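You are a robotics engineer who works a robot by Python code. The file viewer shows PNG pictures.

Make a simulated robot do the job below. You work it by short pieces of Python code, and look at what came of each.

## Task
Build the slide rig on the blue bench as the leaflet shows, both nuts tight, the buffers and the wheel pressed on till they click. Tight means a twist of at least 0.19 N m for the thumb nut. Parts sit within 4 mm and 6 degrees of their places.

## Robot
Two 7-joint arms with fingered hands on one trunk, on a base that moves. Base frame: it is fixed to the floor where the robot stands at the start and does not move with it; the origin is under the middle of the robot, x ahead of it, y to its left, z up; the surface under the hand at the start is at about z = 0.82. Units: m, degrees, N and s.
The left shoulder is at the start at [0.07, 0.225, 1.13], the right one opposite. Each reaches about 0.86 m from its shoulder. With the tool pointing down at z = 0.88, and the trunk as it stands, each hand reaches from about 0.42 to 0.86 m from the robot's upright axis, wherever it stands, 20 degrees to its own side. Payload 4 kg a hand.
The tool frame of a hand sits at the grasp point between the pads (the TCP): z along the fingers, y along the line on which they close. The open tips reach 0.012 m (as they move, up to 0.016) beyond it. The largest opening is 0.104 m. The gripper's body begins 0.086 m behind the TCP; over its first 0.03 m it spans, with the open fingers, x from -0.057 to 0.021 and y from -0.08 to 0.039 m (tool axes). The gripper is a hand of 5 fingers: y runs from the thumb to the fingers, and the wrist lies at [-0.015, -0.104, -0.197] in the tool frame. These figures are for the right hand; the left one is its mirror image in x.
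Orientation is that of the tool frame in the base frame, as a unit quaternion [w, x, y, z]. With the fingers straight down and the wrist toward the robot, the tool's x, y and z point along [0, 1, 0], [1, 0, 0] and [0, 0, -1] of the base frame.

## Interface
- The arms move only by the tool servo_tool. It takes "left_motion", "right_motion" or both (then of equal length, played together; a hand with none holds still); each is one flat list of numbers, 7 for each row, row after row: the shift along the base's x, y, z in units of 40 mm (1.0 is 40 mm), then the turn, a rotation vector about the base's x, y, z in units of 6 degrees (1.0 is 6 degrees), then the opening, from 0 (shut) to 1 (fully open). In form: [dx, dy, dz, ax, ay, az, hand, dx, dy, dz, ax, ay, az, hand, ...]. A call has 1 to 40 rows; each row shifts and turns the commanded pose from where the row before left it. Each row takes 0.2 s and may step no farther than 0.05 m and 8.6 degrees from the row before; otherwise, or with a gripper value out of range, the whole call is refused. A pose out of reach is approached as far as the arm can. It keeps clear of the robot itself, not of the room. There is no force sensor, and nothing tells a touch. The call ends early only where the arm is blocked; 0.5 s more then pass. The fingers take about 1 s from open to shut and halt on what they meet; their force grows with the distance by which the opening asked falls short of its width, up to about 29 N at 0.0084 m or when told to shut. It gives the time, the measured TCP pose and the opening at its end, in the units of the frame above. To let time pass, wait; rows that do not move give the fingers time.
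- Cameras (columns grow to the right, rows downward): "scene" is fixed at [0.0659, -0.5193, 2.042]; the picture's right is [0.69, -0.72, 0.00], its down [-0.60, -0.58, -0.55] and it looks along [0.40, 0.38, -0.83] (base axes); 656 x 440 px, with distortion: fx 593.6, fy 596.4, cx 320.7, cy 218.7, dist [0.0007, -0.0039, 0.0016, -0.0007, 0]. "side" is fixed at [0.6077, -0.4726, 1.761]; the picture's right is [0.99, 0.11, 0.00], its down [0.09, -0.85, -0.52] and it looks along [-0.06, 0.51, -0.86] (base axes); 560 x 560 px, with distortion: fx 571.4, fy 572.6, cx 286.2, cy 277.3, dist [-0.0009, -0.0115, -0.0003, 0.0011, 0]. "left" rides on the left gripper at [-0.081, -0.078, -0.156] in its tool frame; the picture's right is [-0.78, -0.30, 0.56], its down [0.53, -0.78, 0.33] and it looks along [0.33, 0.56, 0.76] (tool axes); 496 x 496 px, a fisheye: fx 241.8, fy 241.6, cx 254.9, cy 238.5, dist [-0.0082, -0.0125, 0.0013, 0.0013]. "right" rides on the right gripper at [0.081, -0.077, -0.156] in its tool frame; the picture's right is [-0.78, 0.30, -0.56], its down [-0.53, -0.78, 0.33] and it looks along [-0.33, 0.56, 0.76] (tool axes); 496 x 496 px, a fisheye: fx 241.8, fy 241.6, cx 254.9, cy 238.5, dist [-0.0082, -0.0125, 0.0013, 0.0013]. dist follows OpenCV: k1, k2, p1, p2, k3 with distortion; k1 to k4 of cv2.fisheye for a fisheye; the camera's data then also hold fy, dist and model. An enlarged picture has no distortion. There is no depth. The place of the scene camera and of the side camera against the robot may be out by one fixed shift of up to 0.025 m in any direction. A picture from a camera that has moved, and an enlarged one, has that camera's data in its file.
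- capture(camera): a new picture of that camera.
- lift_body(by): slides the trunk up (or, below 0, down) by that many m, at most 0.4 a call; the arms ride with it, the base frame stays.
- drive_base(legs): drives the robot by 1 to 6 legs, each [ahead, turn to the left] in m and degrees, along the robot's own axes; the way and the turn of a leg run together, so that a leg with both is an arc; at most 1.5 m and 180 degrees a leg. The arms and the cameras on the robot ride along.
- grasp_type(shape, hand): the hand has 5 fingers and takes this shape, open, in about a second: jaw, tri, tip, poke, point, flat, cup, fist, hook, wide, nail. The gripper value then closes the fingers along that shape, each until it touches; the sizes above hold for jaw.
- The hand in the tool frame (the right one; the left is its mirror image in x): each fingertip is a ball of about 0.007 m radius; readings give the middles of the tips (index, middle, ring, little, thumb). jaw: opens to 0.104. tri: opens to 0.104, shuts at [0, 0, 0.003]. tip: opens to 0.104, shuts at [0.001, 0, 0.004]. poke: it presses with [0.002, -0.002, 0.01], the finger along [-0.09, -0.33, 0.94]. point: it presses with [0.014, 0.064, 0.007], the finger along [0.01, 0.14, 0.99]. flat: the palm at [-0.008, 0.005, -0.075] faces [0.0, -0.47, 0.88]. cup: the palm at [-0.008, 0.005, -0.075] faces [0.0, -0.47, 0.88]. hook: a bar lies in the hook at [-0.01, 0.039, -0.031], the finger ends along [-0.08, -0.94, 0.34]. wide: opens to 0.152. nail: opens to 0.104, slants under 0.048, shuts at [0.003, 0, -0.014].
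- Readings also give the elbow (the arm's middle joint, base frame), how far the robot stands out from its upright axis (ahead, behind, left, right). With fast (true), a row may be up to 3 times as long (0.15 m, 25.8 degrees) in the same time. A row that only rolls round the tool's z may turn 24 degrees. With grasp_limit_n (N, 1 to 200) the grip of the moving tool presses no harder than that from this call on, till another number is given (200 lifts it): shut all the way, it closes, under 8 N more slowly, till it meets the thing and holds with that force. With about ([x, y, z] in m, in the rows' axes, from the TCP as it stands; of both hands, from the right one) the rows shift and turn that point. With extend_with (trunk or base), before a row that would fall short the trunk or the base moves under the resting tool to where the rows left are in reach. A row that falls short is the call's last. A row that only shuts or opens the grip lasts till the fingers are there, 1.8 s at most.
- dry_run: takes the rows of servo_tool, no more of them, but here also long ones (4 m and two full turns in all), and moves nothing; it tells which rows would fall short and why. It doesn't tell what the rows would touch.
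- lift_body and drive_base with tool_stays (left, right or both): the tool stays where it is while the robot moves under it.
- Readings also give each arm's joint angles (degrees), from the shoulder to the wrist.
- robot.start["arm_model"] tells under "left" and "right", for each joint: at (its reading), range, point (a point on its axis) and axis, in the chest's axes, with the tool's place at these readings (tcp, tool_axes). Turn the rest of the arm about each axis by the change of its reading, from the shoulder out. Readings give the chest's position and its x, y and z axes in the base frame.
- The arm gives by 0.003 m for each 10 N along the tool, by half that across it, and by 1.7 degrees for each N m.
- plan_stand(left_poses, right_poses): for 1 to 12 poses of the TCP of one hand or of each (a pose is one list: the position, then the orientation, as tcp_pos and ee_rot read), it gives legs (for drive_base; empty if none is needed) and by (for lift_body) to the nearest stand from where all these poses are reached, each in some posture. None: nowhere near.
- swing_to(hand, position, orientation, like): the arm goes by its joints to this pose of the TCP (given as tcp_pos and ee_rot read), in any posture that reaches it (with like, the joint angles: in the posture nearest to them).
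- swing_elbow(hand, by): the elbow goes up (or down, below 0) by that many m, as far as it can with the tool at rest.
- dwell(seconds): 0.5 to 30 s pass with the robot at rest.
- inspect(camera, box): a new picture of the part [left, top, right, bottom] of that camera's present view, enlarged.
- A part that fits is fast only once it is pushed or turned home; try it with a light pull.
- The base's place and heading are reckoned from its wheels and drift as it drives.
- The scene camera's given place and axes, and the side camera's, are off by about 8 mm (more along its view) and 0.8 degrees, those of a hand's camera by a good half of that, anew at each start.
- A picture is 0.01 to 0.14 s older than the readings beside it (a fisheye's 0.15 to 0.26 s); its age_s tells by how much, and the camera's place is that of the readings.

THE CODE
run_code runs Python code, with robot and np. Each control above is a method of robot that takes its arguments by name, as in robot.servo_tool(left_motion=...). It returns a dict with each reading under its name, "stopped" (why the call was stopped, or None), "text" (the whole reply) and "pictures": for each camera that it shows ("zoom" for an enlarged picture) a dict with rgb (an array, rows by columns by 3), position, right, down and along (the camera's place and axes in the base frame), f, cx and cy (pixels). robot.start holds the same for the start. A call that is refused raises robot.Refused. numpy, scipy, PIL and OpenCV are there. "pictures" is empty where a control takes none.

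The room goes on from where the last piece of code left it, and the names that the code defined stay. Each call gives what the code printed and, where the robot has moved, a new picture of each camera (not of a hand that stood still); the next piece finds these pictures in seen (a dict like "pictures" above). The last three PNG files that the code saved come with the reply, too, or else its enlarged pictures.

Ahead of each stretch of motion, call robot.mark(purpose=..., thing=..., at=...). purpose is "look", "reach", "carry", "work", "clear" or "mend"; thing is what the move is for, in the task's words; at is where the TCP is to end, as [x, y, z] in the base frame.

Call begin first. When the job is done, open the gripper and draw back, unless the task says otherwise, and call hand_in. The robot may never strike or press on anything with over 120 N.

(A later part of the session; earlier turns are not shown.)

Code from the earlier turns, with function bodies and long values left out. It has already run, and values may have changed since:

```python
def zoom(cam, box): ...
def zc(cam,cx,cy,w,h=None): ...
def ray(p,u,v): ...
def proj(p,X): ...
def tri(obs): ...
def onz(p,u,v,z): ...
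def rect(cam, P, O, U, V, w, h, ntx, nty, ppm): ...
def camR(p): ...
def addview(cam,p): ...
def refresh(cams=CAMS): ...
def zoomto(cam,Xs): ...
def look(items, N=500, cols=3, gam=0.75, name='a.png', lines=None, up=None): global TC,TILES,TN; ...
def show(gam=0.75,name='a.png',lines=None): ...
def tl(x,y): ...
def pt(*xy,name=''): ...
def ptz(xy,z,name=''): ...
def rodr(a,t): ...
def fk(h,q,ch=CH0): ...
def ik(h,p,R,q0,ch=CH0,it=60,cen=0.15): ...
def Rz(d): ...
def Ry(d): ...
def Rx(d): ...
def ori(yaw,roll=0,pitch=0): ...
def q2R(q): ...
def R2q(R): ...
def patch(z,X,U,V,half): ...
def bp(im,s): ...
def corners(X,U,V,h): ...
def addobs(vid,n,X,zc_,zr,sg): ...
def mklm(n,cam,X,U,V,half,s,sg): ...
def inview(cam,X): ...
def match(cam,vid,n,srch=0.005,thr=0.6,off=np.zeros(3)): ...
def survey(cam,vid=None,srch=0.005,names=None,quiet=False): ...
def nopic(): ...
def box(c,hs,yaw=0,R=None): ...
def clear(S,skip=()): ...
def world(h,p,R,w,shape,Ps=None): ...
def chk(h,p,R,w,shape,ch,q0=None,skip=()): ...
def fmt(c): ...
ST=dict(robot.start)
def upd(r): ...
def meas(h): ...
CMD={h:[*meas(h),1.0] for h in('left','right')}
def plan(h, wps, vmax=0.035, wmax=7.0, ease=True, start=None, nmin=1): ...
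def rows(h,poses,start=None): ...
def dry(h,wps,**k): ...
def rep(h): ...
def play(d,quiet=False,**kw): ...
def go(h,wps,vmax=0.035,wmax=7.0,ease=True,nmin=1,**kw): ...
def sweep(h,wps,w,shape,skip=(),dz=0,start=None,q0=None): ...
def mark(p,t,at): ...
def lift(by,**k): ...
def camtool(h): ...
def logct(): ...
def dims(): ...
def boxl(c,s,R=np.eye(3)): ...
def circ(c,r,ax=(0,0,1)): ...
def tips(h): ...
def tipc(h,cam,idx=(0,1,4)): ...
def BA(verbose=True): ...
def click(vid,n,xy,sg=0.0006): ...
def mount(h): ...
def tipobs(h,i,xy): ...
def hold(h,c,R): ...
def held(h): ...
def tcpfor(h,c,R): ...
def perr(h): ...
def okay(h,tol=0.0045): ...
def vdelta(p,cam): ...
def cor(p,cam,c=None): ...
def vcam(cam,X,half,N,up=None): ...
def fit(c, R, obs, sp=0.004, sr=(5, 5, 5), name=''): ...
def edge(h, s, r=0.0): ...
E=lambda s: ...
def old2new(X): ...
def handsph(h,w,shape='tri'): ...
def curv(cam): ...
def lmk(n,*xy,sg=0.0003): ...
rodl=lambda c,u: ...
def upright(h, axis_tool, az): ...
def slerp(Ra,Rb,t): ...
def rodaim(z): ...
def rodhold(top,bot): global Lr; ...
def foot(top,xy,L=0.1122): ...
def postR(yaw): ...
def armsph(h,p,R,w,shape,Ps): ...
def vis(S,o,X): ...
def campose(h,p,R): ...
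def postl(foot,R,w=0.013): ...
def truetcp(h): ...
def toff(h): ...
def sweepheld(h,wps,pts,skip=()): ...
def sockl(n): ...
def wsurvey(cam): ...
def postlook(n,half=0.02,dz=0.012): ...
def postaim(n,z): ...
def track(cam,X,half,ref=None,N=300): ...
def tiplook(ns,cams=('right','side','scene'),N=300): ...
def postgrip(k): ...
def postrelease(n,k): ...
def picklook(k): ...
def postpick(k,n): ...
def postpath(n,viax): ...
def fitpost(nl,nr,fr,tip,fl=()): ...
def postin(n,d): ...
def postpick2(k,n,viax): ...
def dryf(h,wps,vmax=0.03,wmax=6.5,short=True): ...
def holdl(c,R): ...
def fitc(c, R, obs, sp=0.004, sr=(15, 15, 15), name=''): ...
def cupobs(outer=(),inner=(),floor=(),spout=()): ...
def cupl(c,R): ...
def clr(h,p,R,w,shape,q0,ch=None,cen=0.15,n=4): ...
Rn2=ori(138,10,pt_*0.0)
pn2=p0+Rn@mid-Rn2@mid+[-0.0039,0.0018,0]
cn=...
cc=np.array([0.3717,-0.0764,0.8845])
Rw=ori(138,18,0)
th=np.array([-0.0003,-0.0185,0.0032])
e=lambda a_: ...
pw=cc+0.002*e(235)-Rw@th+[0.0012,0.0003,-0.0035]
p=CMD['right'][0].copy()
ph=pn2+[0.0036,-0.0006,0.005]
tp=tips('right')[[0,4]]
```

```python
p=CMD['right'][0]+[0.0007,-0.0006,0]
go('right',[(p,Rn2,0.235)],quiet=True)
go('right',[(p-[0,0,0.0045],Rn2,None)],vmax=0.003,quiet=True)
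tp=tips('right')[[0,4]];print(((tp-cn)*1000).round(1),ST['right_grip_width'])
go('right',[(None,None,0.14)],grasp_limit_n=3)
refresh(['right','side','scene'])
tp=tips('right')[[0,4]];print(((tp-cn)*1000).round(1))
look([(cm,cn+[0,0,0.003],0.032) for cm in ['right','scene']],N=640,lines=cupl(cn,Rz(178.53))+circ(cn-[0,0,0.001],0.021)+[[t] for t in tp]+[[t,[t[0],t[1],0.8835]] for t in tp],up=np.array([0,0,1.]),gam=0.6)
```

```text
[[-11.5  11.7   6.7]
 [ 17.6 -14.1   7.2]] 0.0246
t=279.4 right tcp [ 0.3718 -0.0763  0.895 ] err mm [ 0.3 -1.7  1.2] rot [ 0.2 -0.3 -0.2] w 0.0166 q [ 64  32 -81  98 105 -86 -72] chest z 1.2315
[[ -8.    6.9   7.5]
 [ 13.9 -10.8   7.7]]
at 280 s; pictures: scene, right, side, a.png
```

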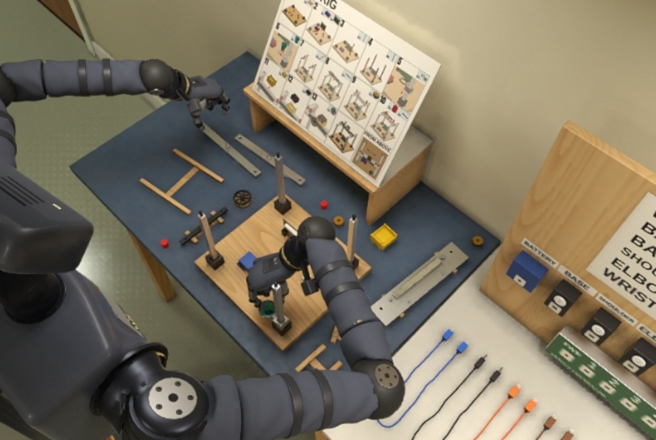

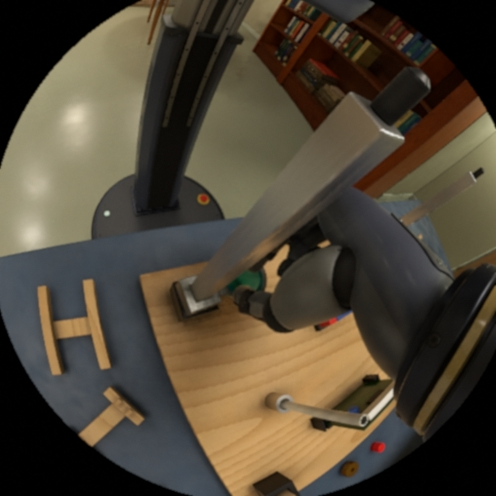

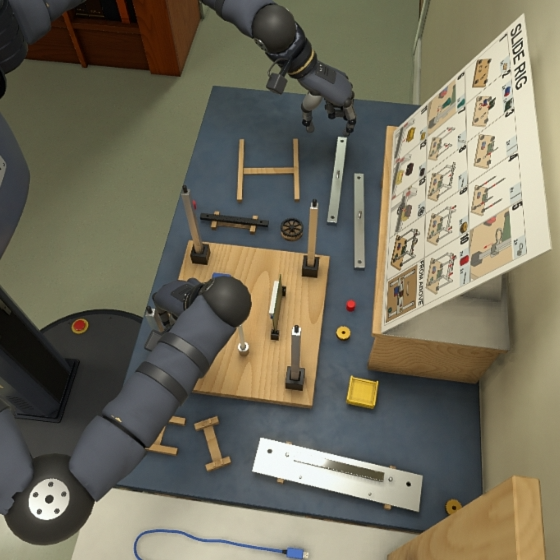

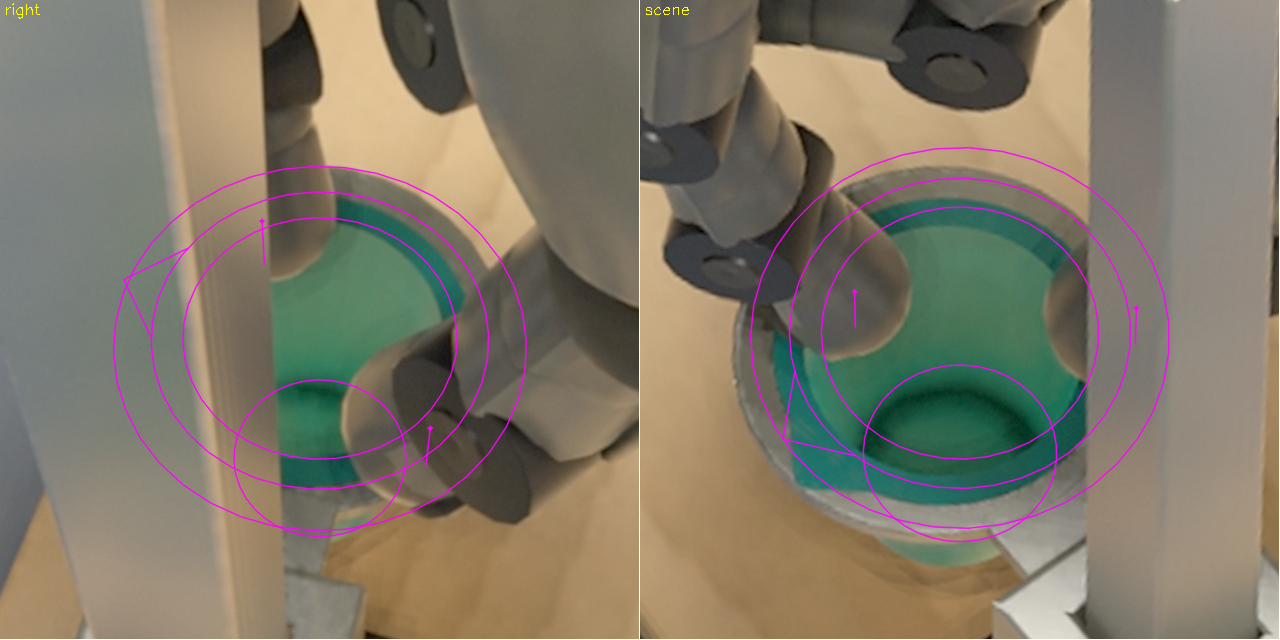

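```python
p=CMD['right'][0].copy()
ph=p+[-0.0027,0.0021,0.0045]
go('right',[(p+[0,0,0.004],Rn2,0.16),(ph,Rn2,0.235)],vmax=0.003,ease=False)
robot.dwell(seconds=0.5);refresh(['right','side','scene'])
tp=tips('right')[[0,4]];print(((tp-cn)*1000).round(1))
look([(cm,cn+[0,0,0.003],0.032) for cm in ['right','scene']],N=640,lines=cupl(cn,Rz(178.53))+circ(cn-[0,0,0.001],0.021)+[[t] for t in tp]+[[t,[t[0],t[1],0.8835]] for t in tp],up=np.array([0,0,1.]),gam=0.6)
```

```text
t=280.6 right tcp [ 0.3689 -0.0727  0.899 ] err mm [ 0.1 -0.2  0.7] rot [ 0.3 -0.3 -0.2] w 0.0249 q [ 65  32 -82  99 106 -85 -71] chest z 1.2286
[[-14.6  16.   10.1]
 [ 15.2  -9.7  11.4]]
at 281 s; pictures: scene, right, side, a.png
```

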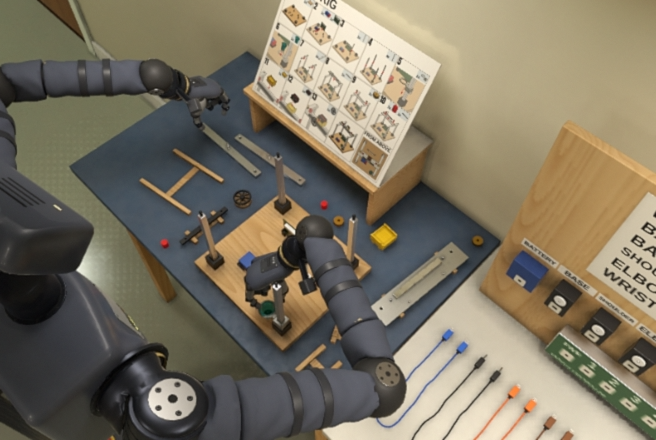

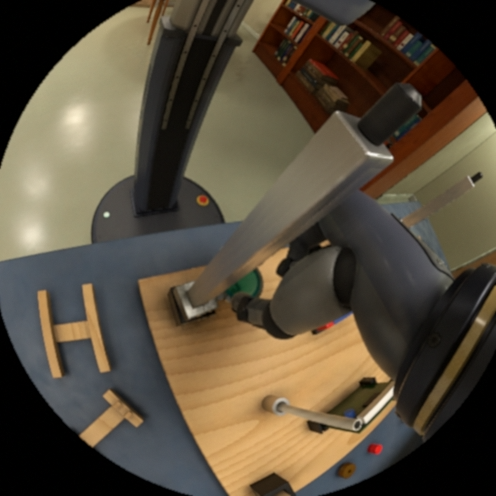

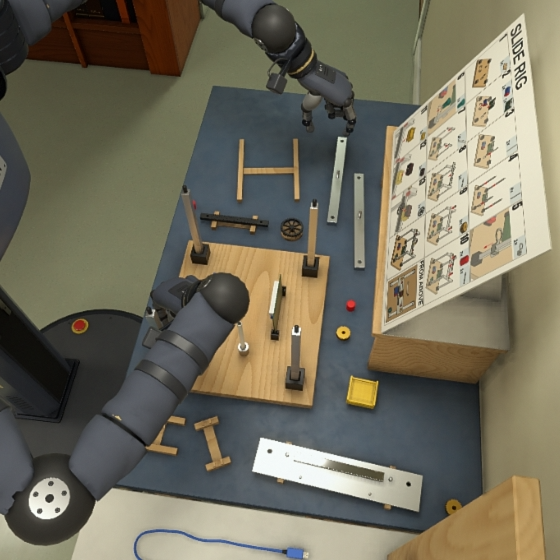

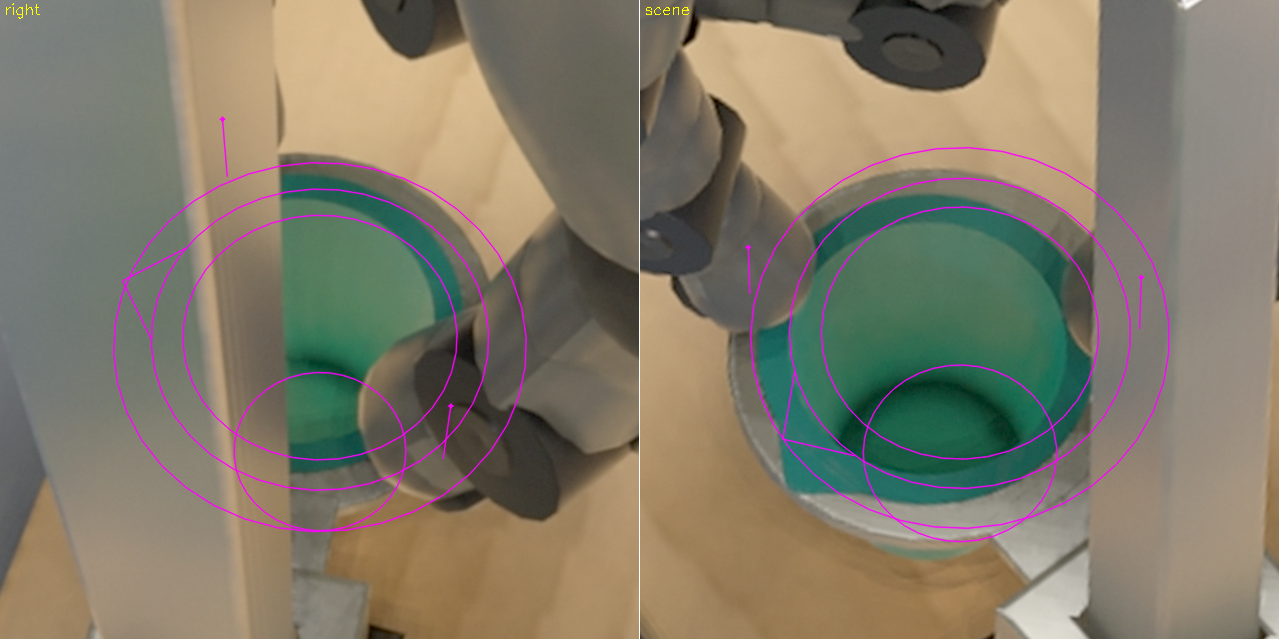

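```python
p=CMD['right'][0].copy()
go('right',[(p,Rn2,0.25)],quiet=True)
go('right',[(p-[0,0,0.005],Rn2,None)],vmax=0.003)
refresh(['right','side','scene'])
tp=tips('right')[[0,4]];print(((tp-cn)*1000).round(1))
look([(cm,cn+[0,0,0.003],0.032) for cm in ['right','scene']],N=640,lines=cupl(cn,Rz(178.53))+circ(cn-[0,0,0.001],0.021)+[[t] for t in tp]+[[t,[t[0],t[1],0.8835]] for t in tp],up=np.array([0,0,1.]),gam=0.6)
```

```text
t=282.8 right tcp [ 0.3669 -0.0725  0.8946] err mm [-1.9 -0.   1.3] rot [ 0.2 -0.3 -0.2] w 0.0264 q [ 64  32 -82  99 106 -85 -71] chest z 1.2286
[[-16.6  16.1   5.7]
 [ 12.7 -11.5   7.6]]
at 283 s; pictures: scene, right, side, a.png
```

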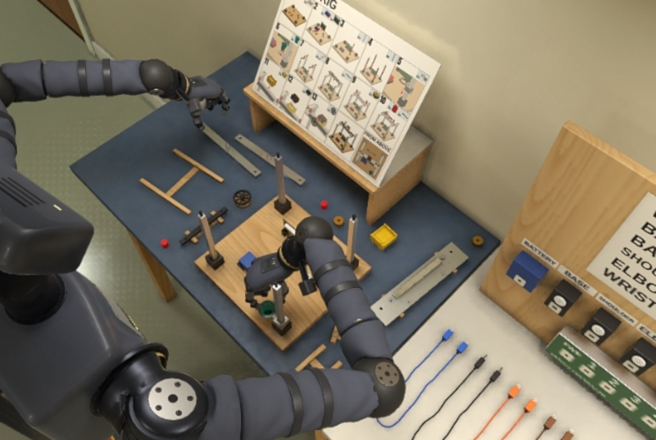

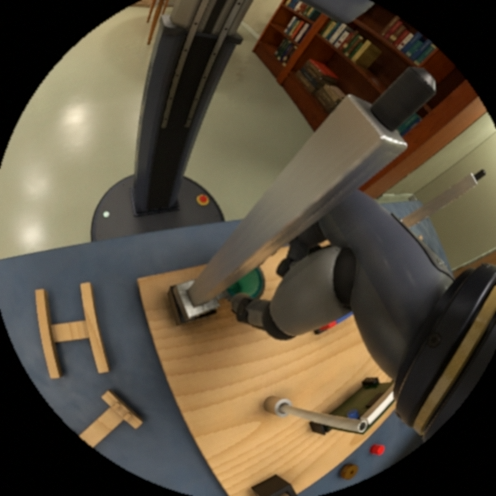

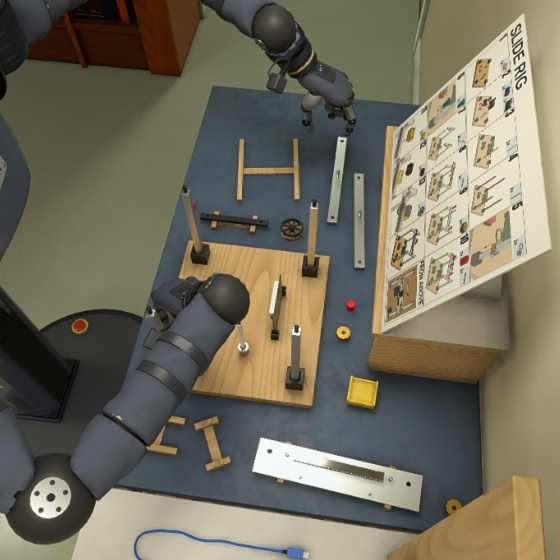

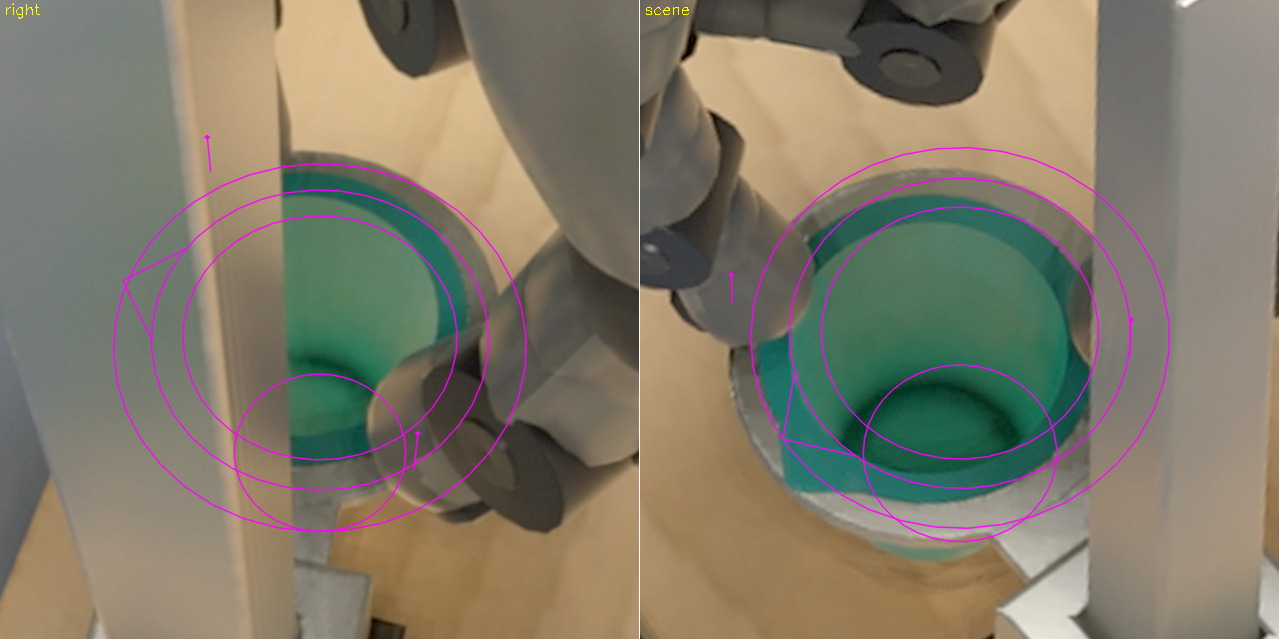

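```python
p=CMD['right'][0].copy()
go('right',[(p-[0,0,0.0013],Rn2,None)],quiet=True)
go('right',[(None,None,0.14)],grasp_limit_n=3)
refresh(['right','side','scene'])
tp=tips('right')[[0,4]];print(((tp-cn)*1000).round(1))
look([(cm,cn+[0,0,0.003],0.032) for cm in ['right','scene']],N=640,lines=cupl(cn,Rz(178.53))+circ(cn-[0,0,0.001],0.021)+[[t] for t in tp]+[[t,[t[0],t[1],0.8835]] for t in tp],up=np.array([0,0,1.]),gam=0.6)
```

```text
t=283.9 right tcp [ 0.3684 -0.0735  0.894 ] err mm [-0.4 -1.   2. ] rot [ 0.2 -0.3 -0.2] w 0.0196 q [ 64  32 -82  99 106 -85 -71] chest z 1.2286
[[-14.1  14.4   5.7]
 [ 13.8 -11.4   6.6]]
at 284 s; pictures: scene, right, side, a.png
```

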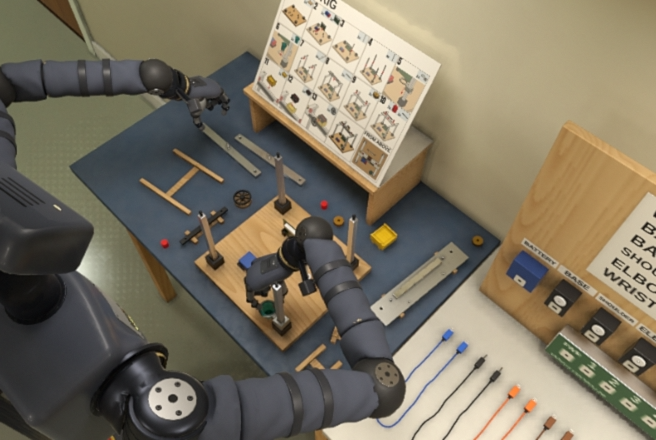

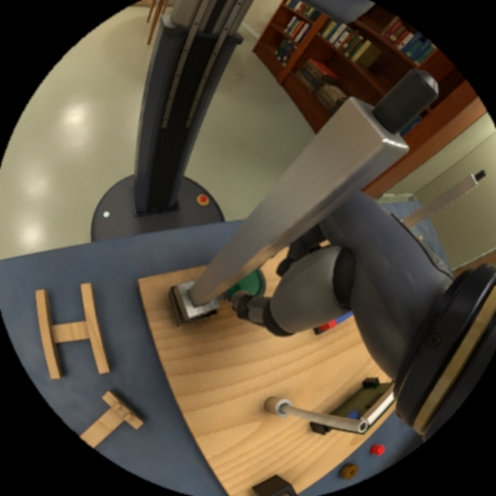

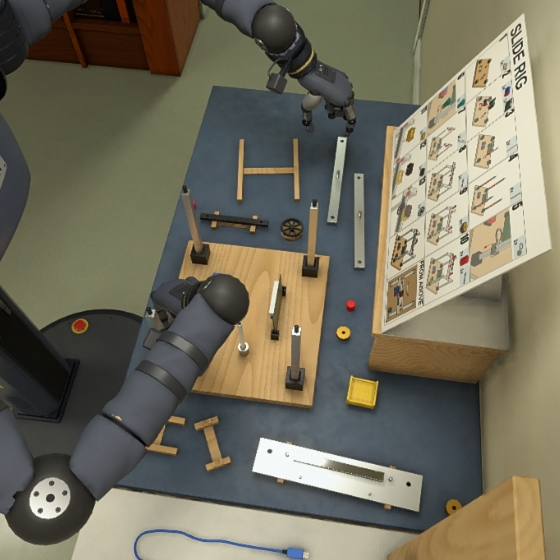

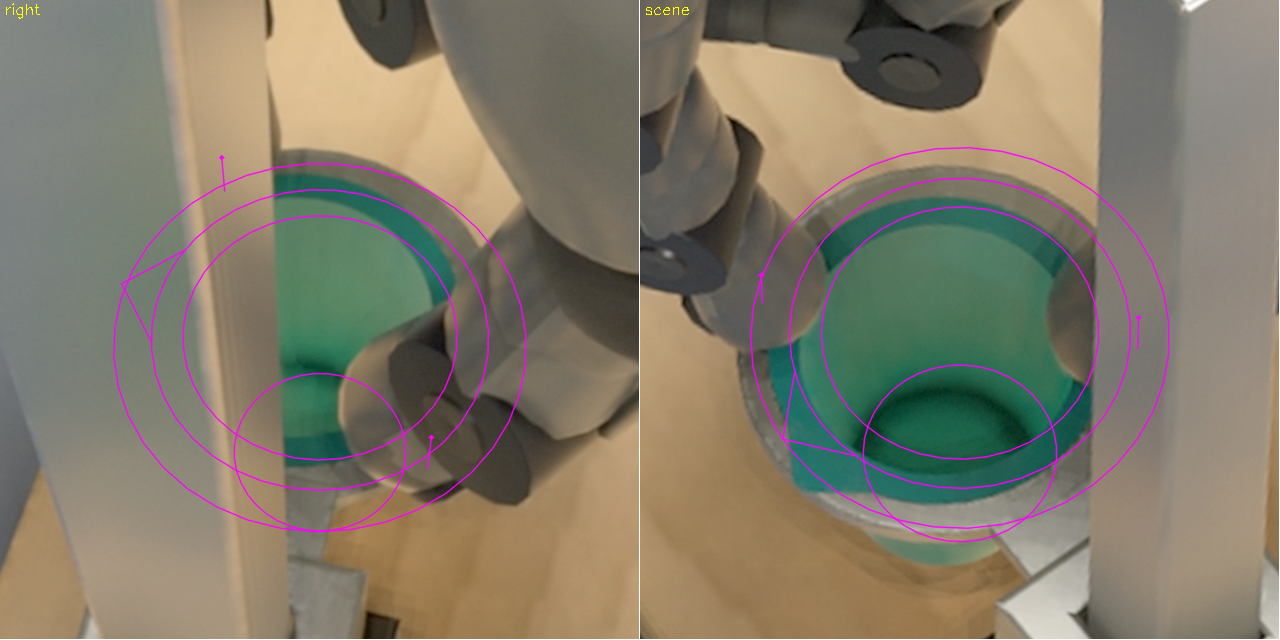

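```python
p0=CMD['right'][0].copy();m=cn+[-0.002,0.0005,0.003]
Rr=Rz(-13);p1=m+Rr@(p0-m)+[0.0003,0,0.001]
go('right',[(p0+[0,0,0.001],Rn2,None),(p1,Rr@Rn2,None)],wmax=2.5,vmax=0.002,ease=False)
refresh(['right','side','scene'])
look([(cm,cn+[0,0,0.003],0.032) for cm in ['right','scene']],N=640,lines=cupl(cn,Rz(178.53))+circ(cn-[0,0,0.001],0.021),up=np.array([0,0,1.]),gam=0.6)
```

```text
t=285.6 right tcp [ 0.3695 -0.0721  0.8947] err mm [-0.2  0.9  1.7] rot [-0.1 -0.3 -0.2] w 0.0225 q [ 63  36 -80 102 104 -78 -61] chest z 1.2286
at 286 s; pictures: scene, right, side, a.png
```

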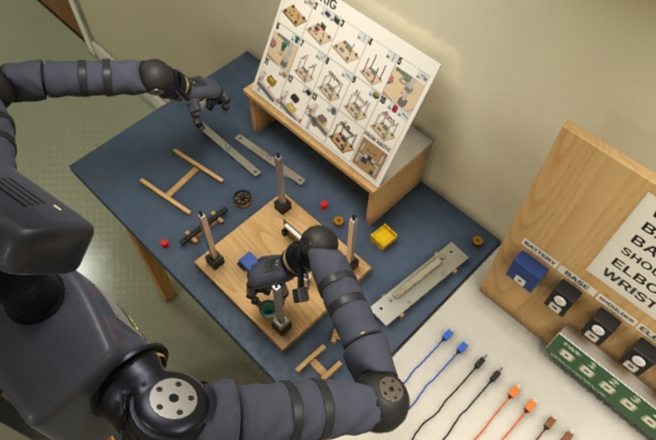

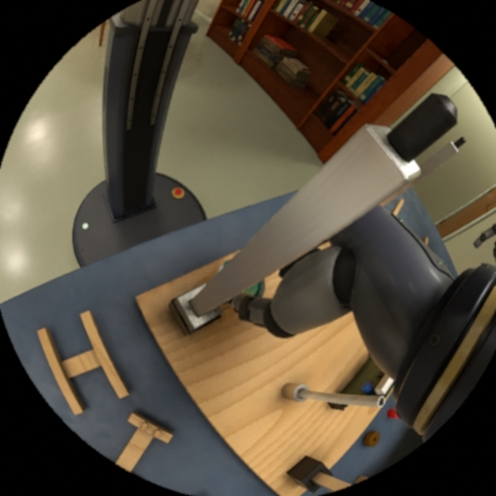

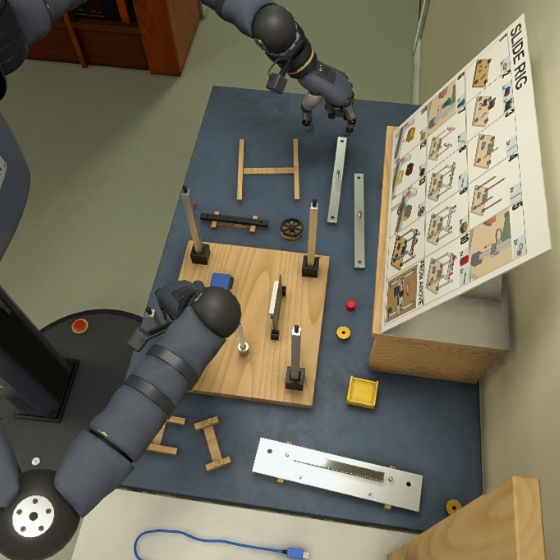

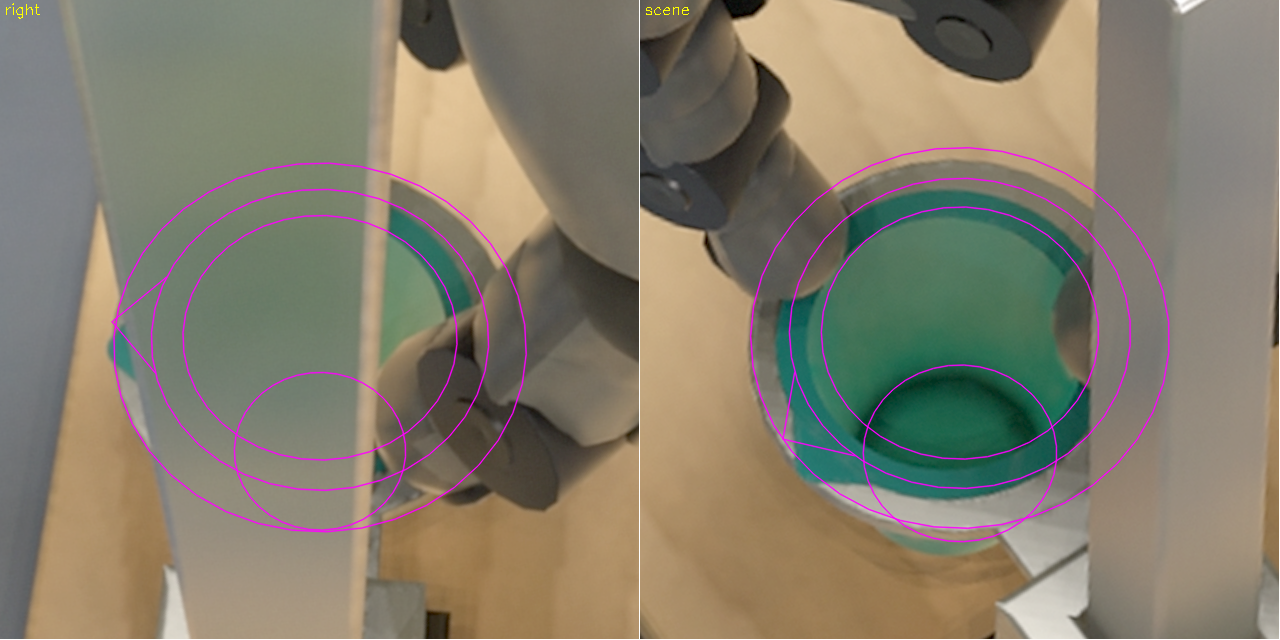

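```python
p0=CMD['right'][0].copy();R0_=CMD['right'][1]
Rn3=ori(146,7,0);pn3=cn+[-0.0008,-0.0002,0.0]+[0,0,0.022]
for RR,dz,w in [(Rn3,0,0.104),(Rn3,-0.022,0.05),(Rz(-11)@Rn3,-0.022,0.05)]: clr('right',pn3+[0,0,dz],RR,w,'tip',ST['right_joint angles'],cen=0,n=5)
go('right',[(p0,R0_,0.25)],quiet=True)
go('right',[(p0+[0,0,0.006],R0_,0.25),(pn3,Rn3,0.3)],vmax=0.006,wmax=6)
upd(robot.grasp_type(shape='nail',hand='right'));CMD['right'][2]=1.0
go('right',[(None,None,0.37)])
print(np.array(ST['right_fingertips']).round(4))
refresh(['right','side','scene'])
tp=tips('right')[[0,4]];print(((tp-cn)*1000).round(1))
look([(cm,cn+[0,0,0.015],0.048) for cm in ['right','scene','side']],N=640,lines=cupl(cn,Rz(178.53))+[[t] for t in tp]+[[t,[t[0],t[1],0.8835]] for t in tp],up=np.array([0,0,1.]),gam=0.6)
```

```text
[ 66.  31. -81. 100. 107. -88. -78.] mg 27 err 0.0 [(14, 'psNR', 17), (26, 'hold', 10), (43, 'sNR', 10), (57, 'rod', 11), (58, 'board', 10)]
[ 64.  31. -82.  98. 105. -87. -79.] mg 28 err 0.0 [(-3, 'hold', 10), (12, 'sNR', 10), (14, 'psNR', 17), (36, 'board', 0), (42, 'rod', 24)]
[ 62.  34. -81. 101. 104. -81. -71.] mg 34 err 0.0 [(-6, 'hold', 10), (8, 'psNR', 17), (10, 'sNR', 10), (36, 'board', 0), (44, 'rod', 23)]
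t=288.0 right tcp [ 0.3671 -0.0762  0.9086] err mm [-0.7 -0.1  2.1] rot [ 0.3 -0.1 -0.1] w 0.03 q [ 66  32 -81 100 107 -88 -78] chest z 1.2293
t=290.9 right tcp [ 0.367  -0.0763  0.9086] err mm [-0.8 -0.2  2.1] rot [ 0.3 -0.1 -0.2] w 0.0399 q [ 66  32 -81 100 107 -88 -77] chest z 1.2293
[[ 0.0016  0.0258 -0.0141]
 [-0.0087 -0.0037 -0.0462]
 [-0.0249 -0.0074 -0.0544]
 [-0.036  -0.0079 -0.062 ]
 [ 0.0018 -0.027  -0.0145]]
[[-22.9  14.1  38.3]
 [ 20.7 -15.7  38.7]]
at 291 s; pictures: scene, right, side, a.png
```

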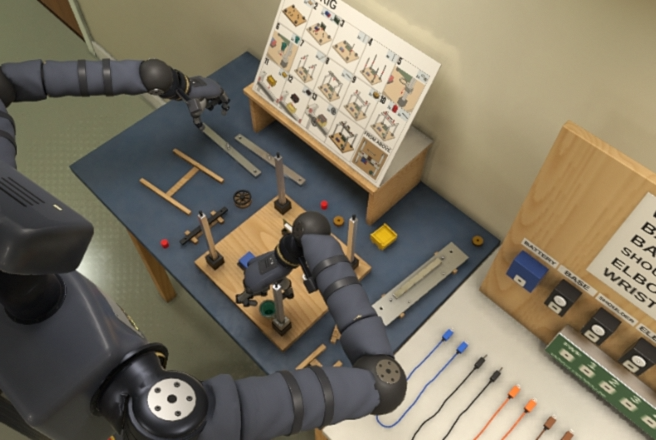

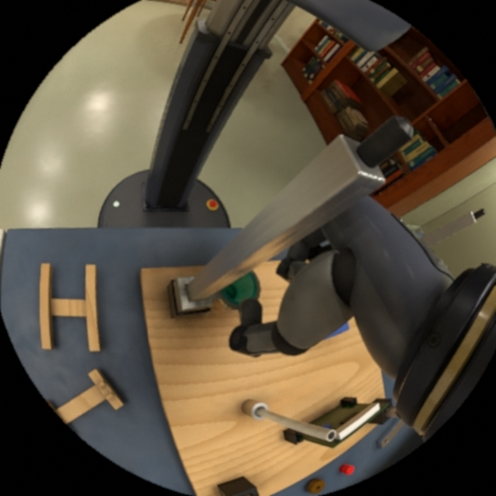

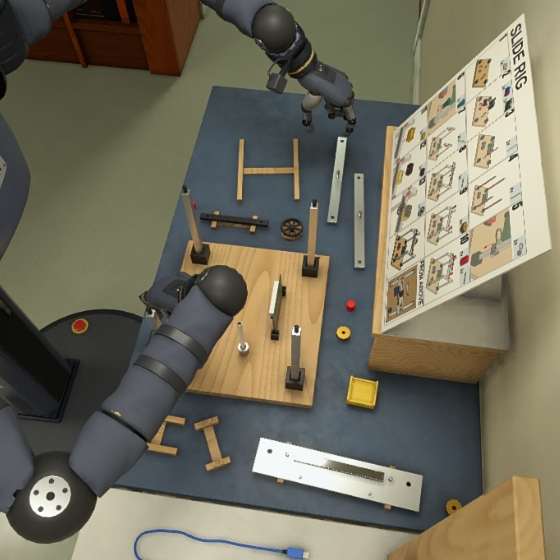

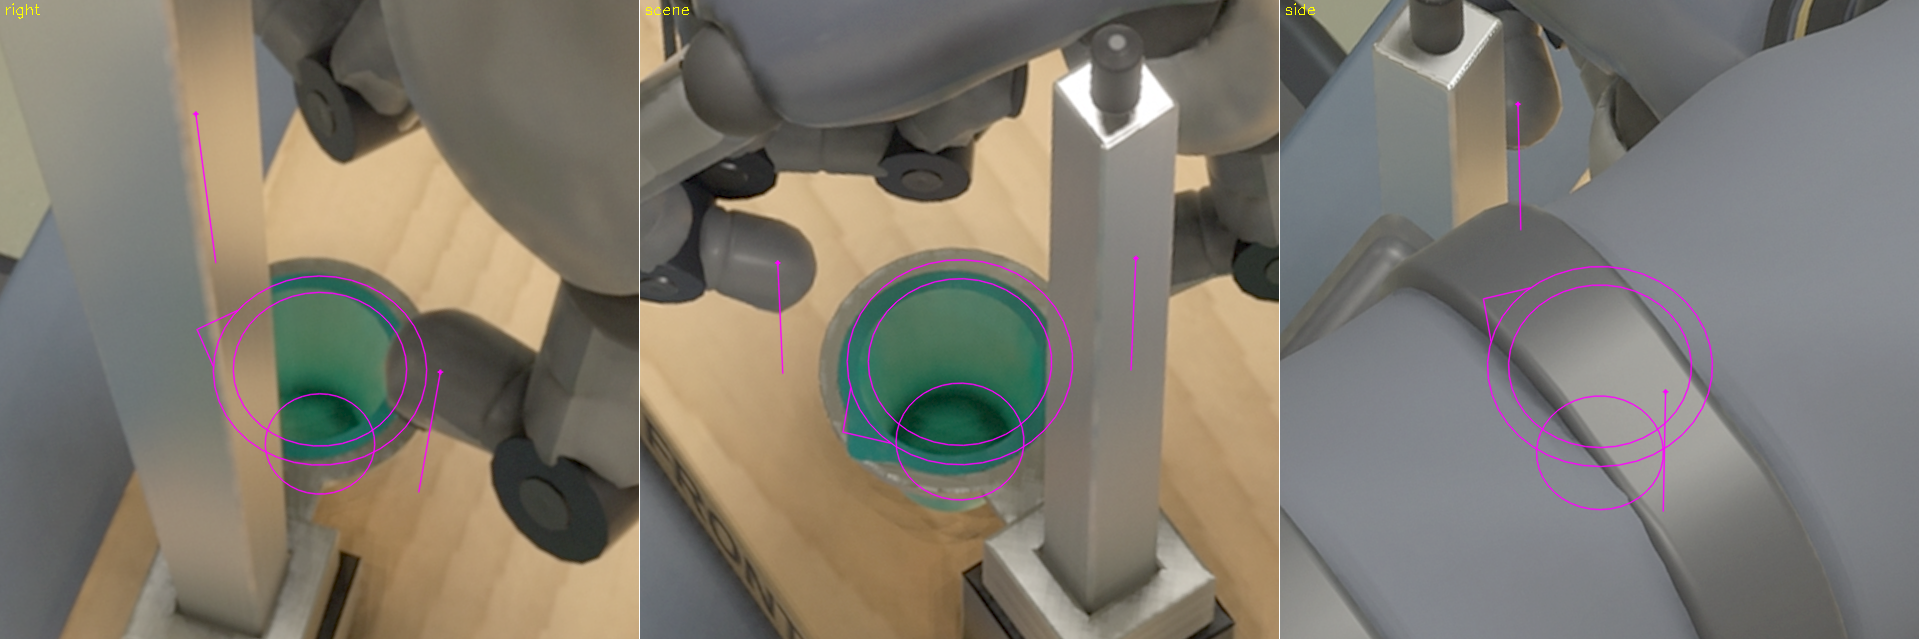

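```python
p=CMD['right'][0]+[0.0007,0.0005,-0.0275]
go('right',[(p,Rn3,0.31)],vmax=0.008)
robot.dwell(seconds=0.5);refresh(['right','side','scene'])
tp=tips('right')[[0,4]];print(((tp-cn)*1000).round(1))
look([(cm,cn+[0,0,0.003],0.032) for cm in ['right','scene']],N=640,lines=cupl(cn,Rz(178.53))+circ(cn-[0,0,0.001],0.021)+[[t] for t in tp]+[[t,[t[0],t[1],0.8835]] for t in tp],up=np.array([0,0,1.]),gam=0.6)
```

```text
t=292.4 right tcp [ 0.3667 -0.0763  0.88  ] err mm [-1.8 -0.7  1. ] rot [ 0.1 -0.1 -0.2] w 0.0322 q [ 63  31 -82  98 104 -87 -80] chest z 1.2293
[[-20.6  11.8   9.8]
 [ 18.4 -14.2  10.4]]
at 293 s; pictures: scene, right, side, a.png
```

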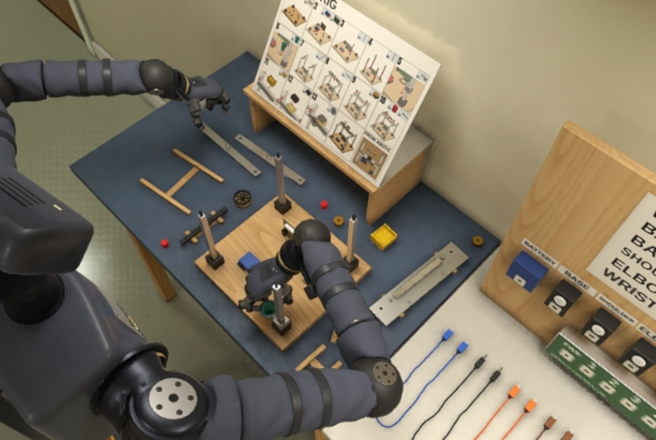

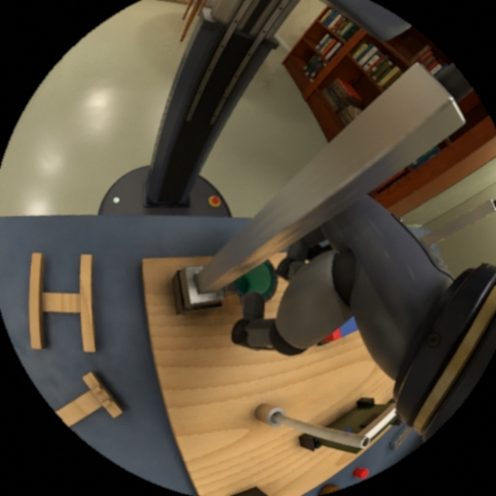

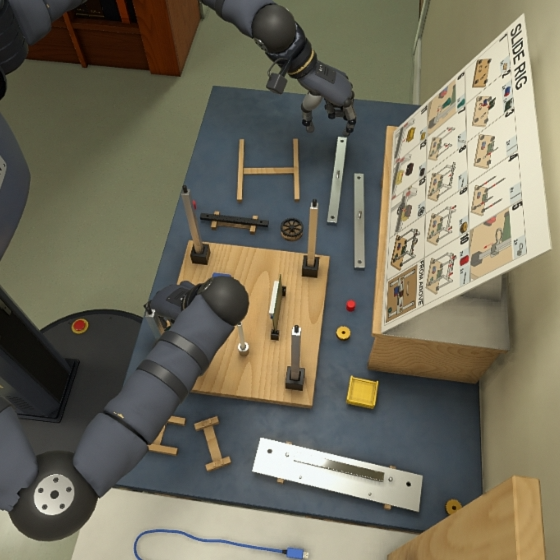

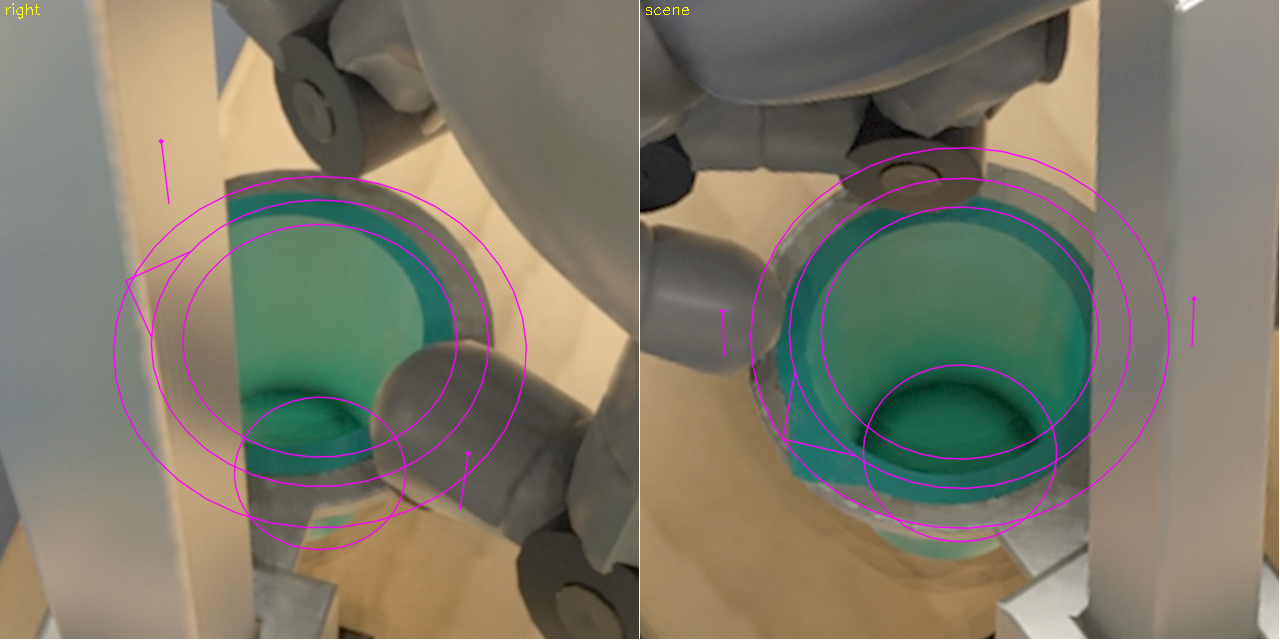

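```python
p=CMD['right'][0]+[0,0,-0.0048]
go('right',[(p,Rn3,None)],vmax=0.003)
tp=tips('right')[[0,4]];print(((tp-cn)*1000).round(1))
go('right',[(None,None,0.19)],grasp_limit_n=3)
refresh(['right','side','scene'])
tp=tips('right')[[0,4]];print(((tp-cn)*1000).round(1))
look([(cm,cn+[0,0,0.003],0.032) for cm in ['right','scene']],N=640,lines=cupl(cn,Rz(178.53))+circ(cn-[0,0,0.001],0.021)+[[t] for t in tp]+[[t,[t[0],t[1],0.8835]] for t in tp],up=np.array([0,0,1.]),gam=0.6)
```

```text
t=293.7 right tcp [ 0.3681 -0.0752  0.8775] err mm [-0.4  0.4  3.3] rot [ 0.1 -0.1 -0.2] w 0.0322 q [ 63  31 -83  98 104 -86 -80] chest z 1.2293
[[-19.2  12.9   7.3]
 [ 19.8 -13.1   7.9]]
t=294.6 right tcp [ 0.3681 -0.075   0.8776] err mm [-0.4  0.6  3.4] rot [ 0.2 -0.2 -0.2] w 0.0232 q [ 63  31 -83  98 104 -86 -80] chest z 1.2293
[[-15.9  10.3   7.3]
 [ 15.6 -11.3   8. ]]
at 295 s; pictures: scene, right, side, a.png
```

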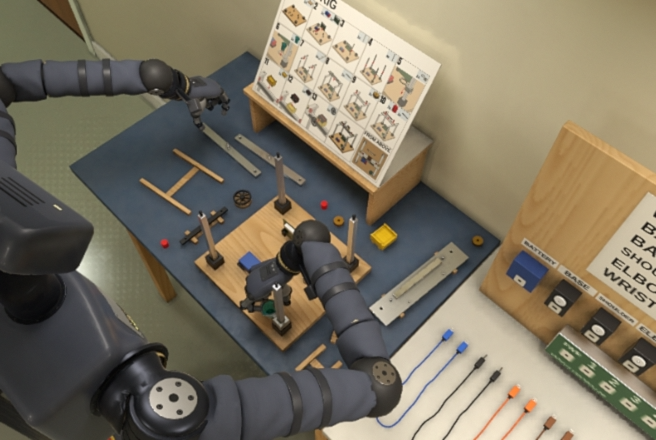

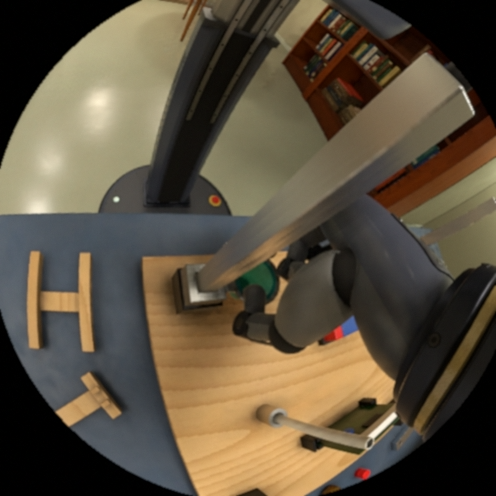

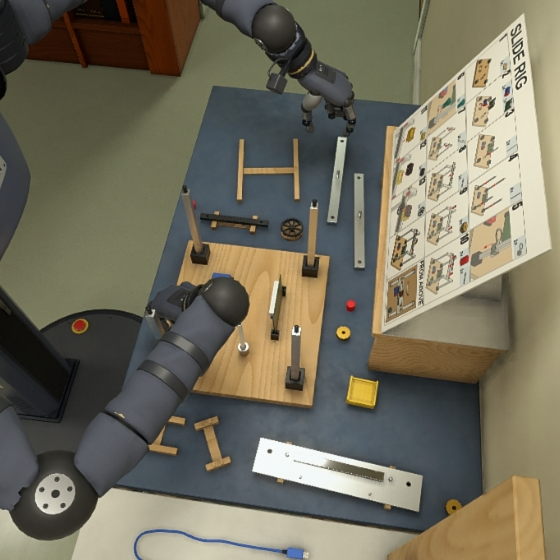

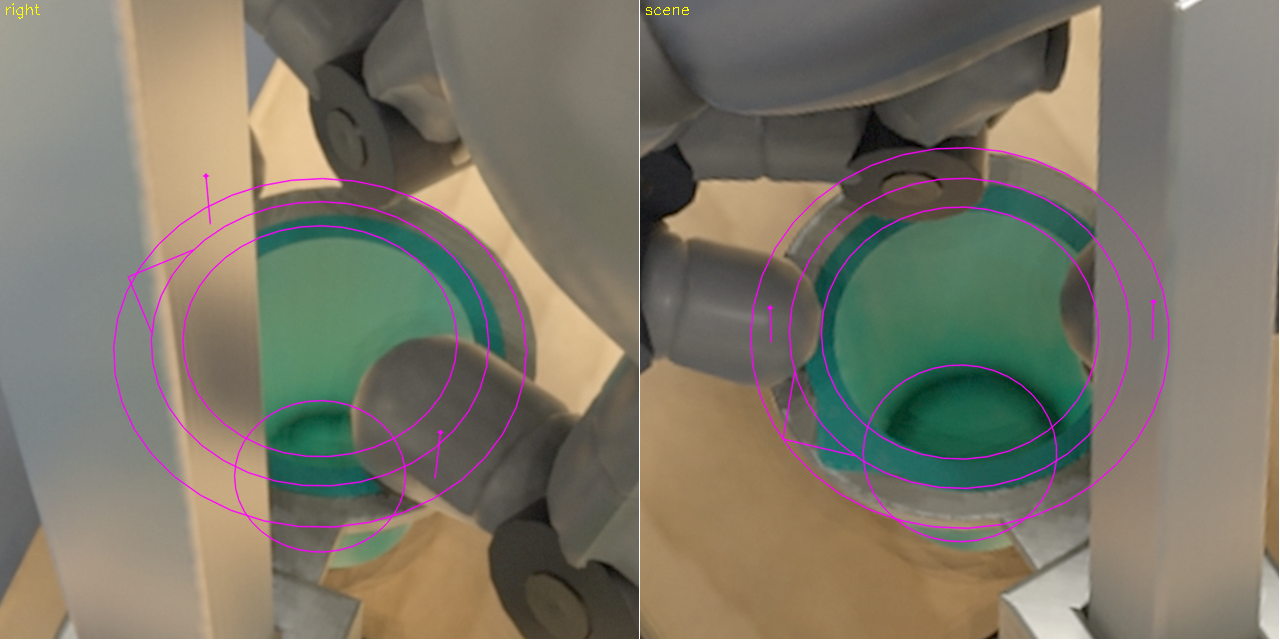

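```python
go('right',[(CMD['right'][0]+[0,0,0.0045],None,None)],vmax=0.002,ease=False)
refresh(['right','side','scene'])
tp=tips('right')[[0,4]];print(((tp-cn)*1000).round(1))
look([(cm,cn+[0,0,0.003],0.032) for cm in ['right','scene']],N=640,lines=cupl(cn,Rz(178.53))+circ(cn-[0,0,0.001],0.021),up=np.array([0,0,1.]),gam=0.6)
```

```text
t=295.7 right tcp [ 0.3672 -0.0747  0.8803] err mm [-1.3  0.9  1.6] rot [ 0.3 -0.1 -0.2] w 0.0202 q [ 63  31 -82  98 104 -87 -80] chest z 1.2293
[[-15.6  10.2  10. ]
 [ 12.4  -8.9  10.5]]
at 296 s; pictures: scene, right, side, a.png
```

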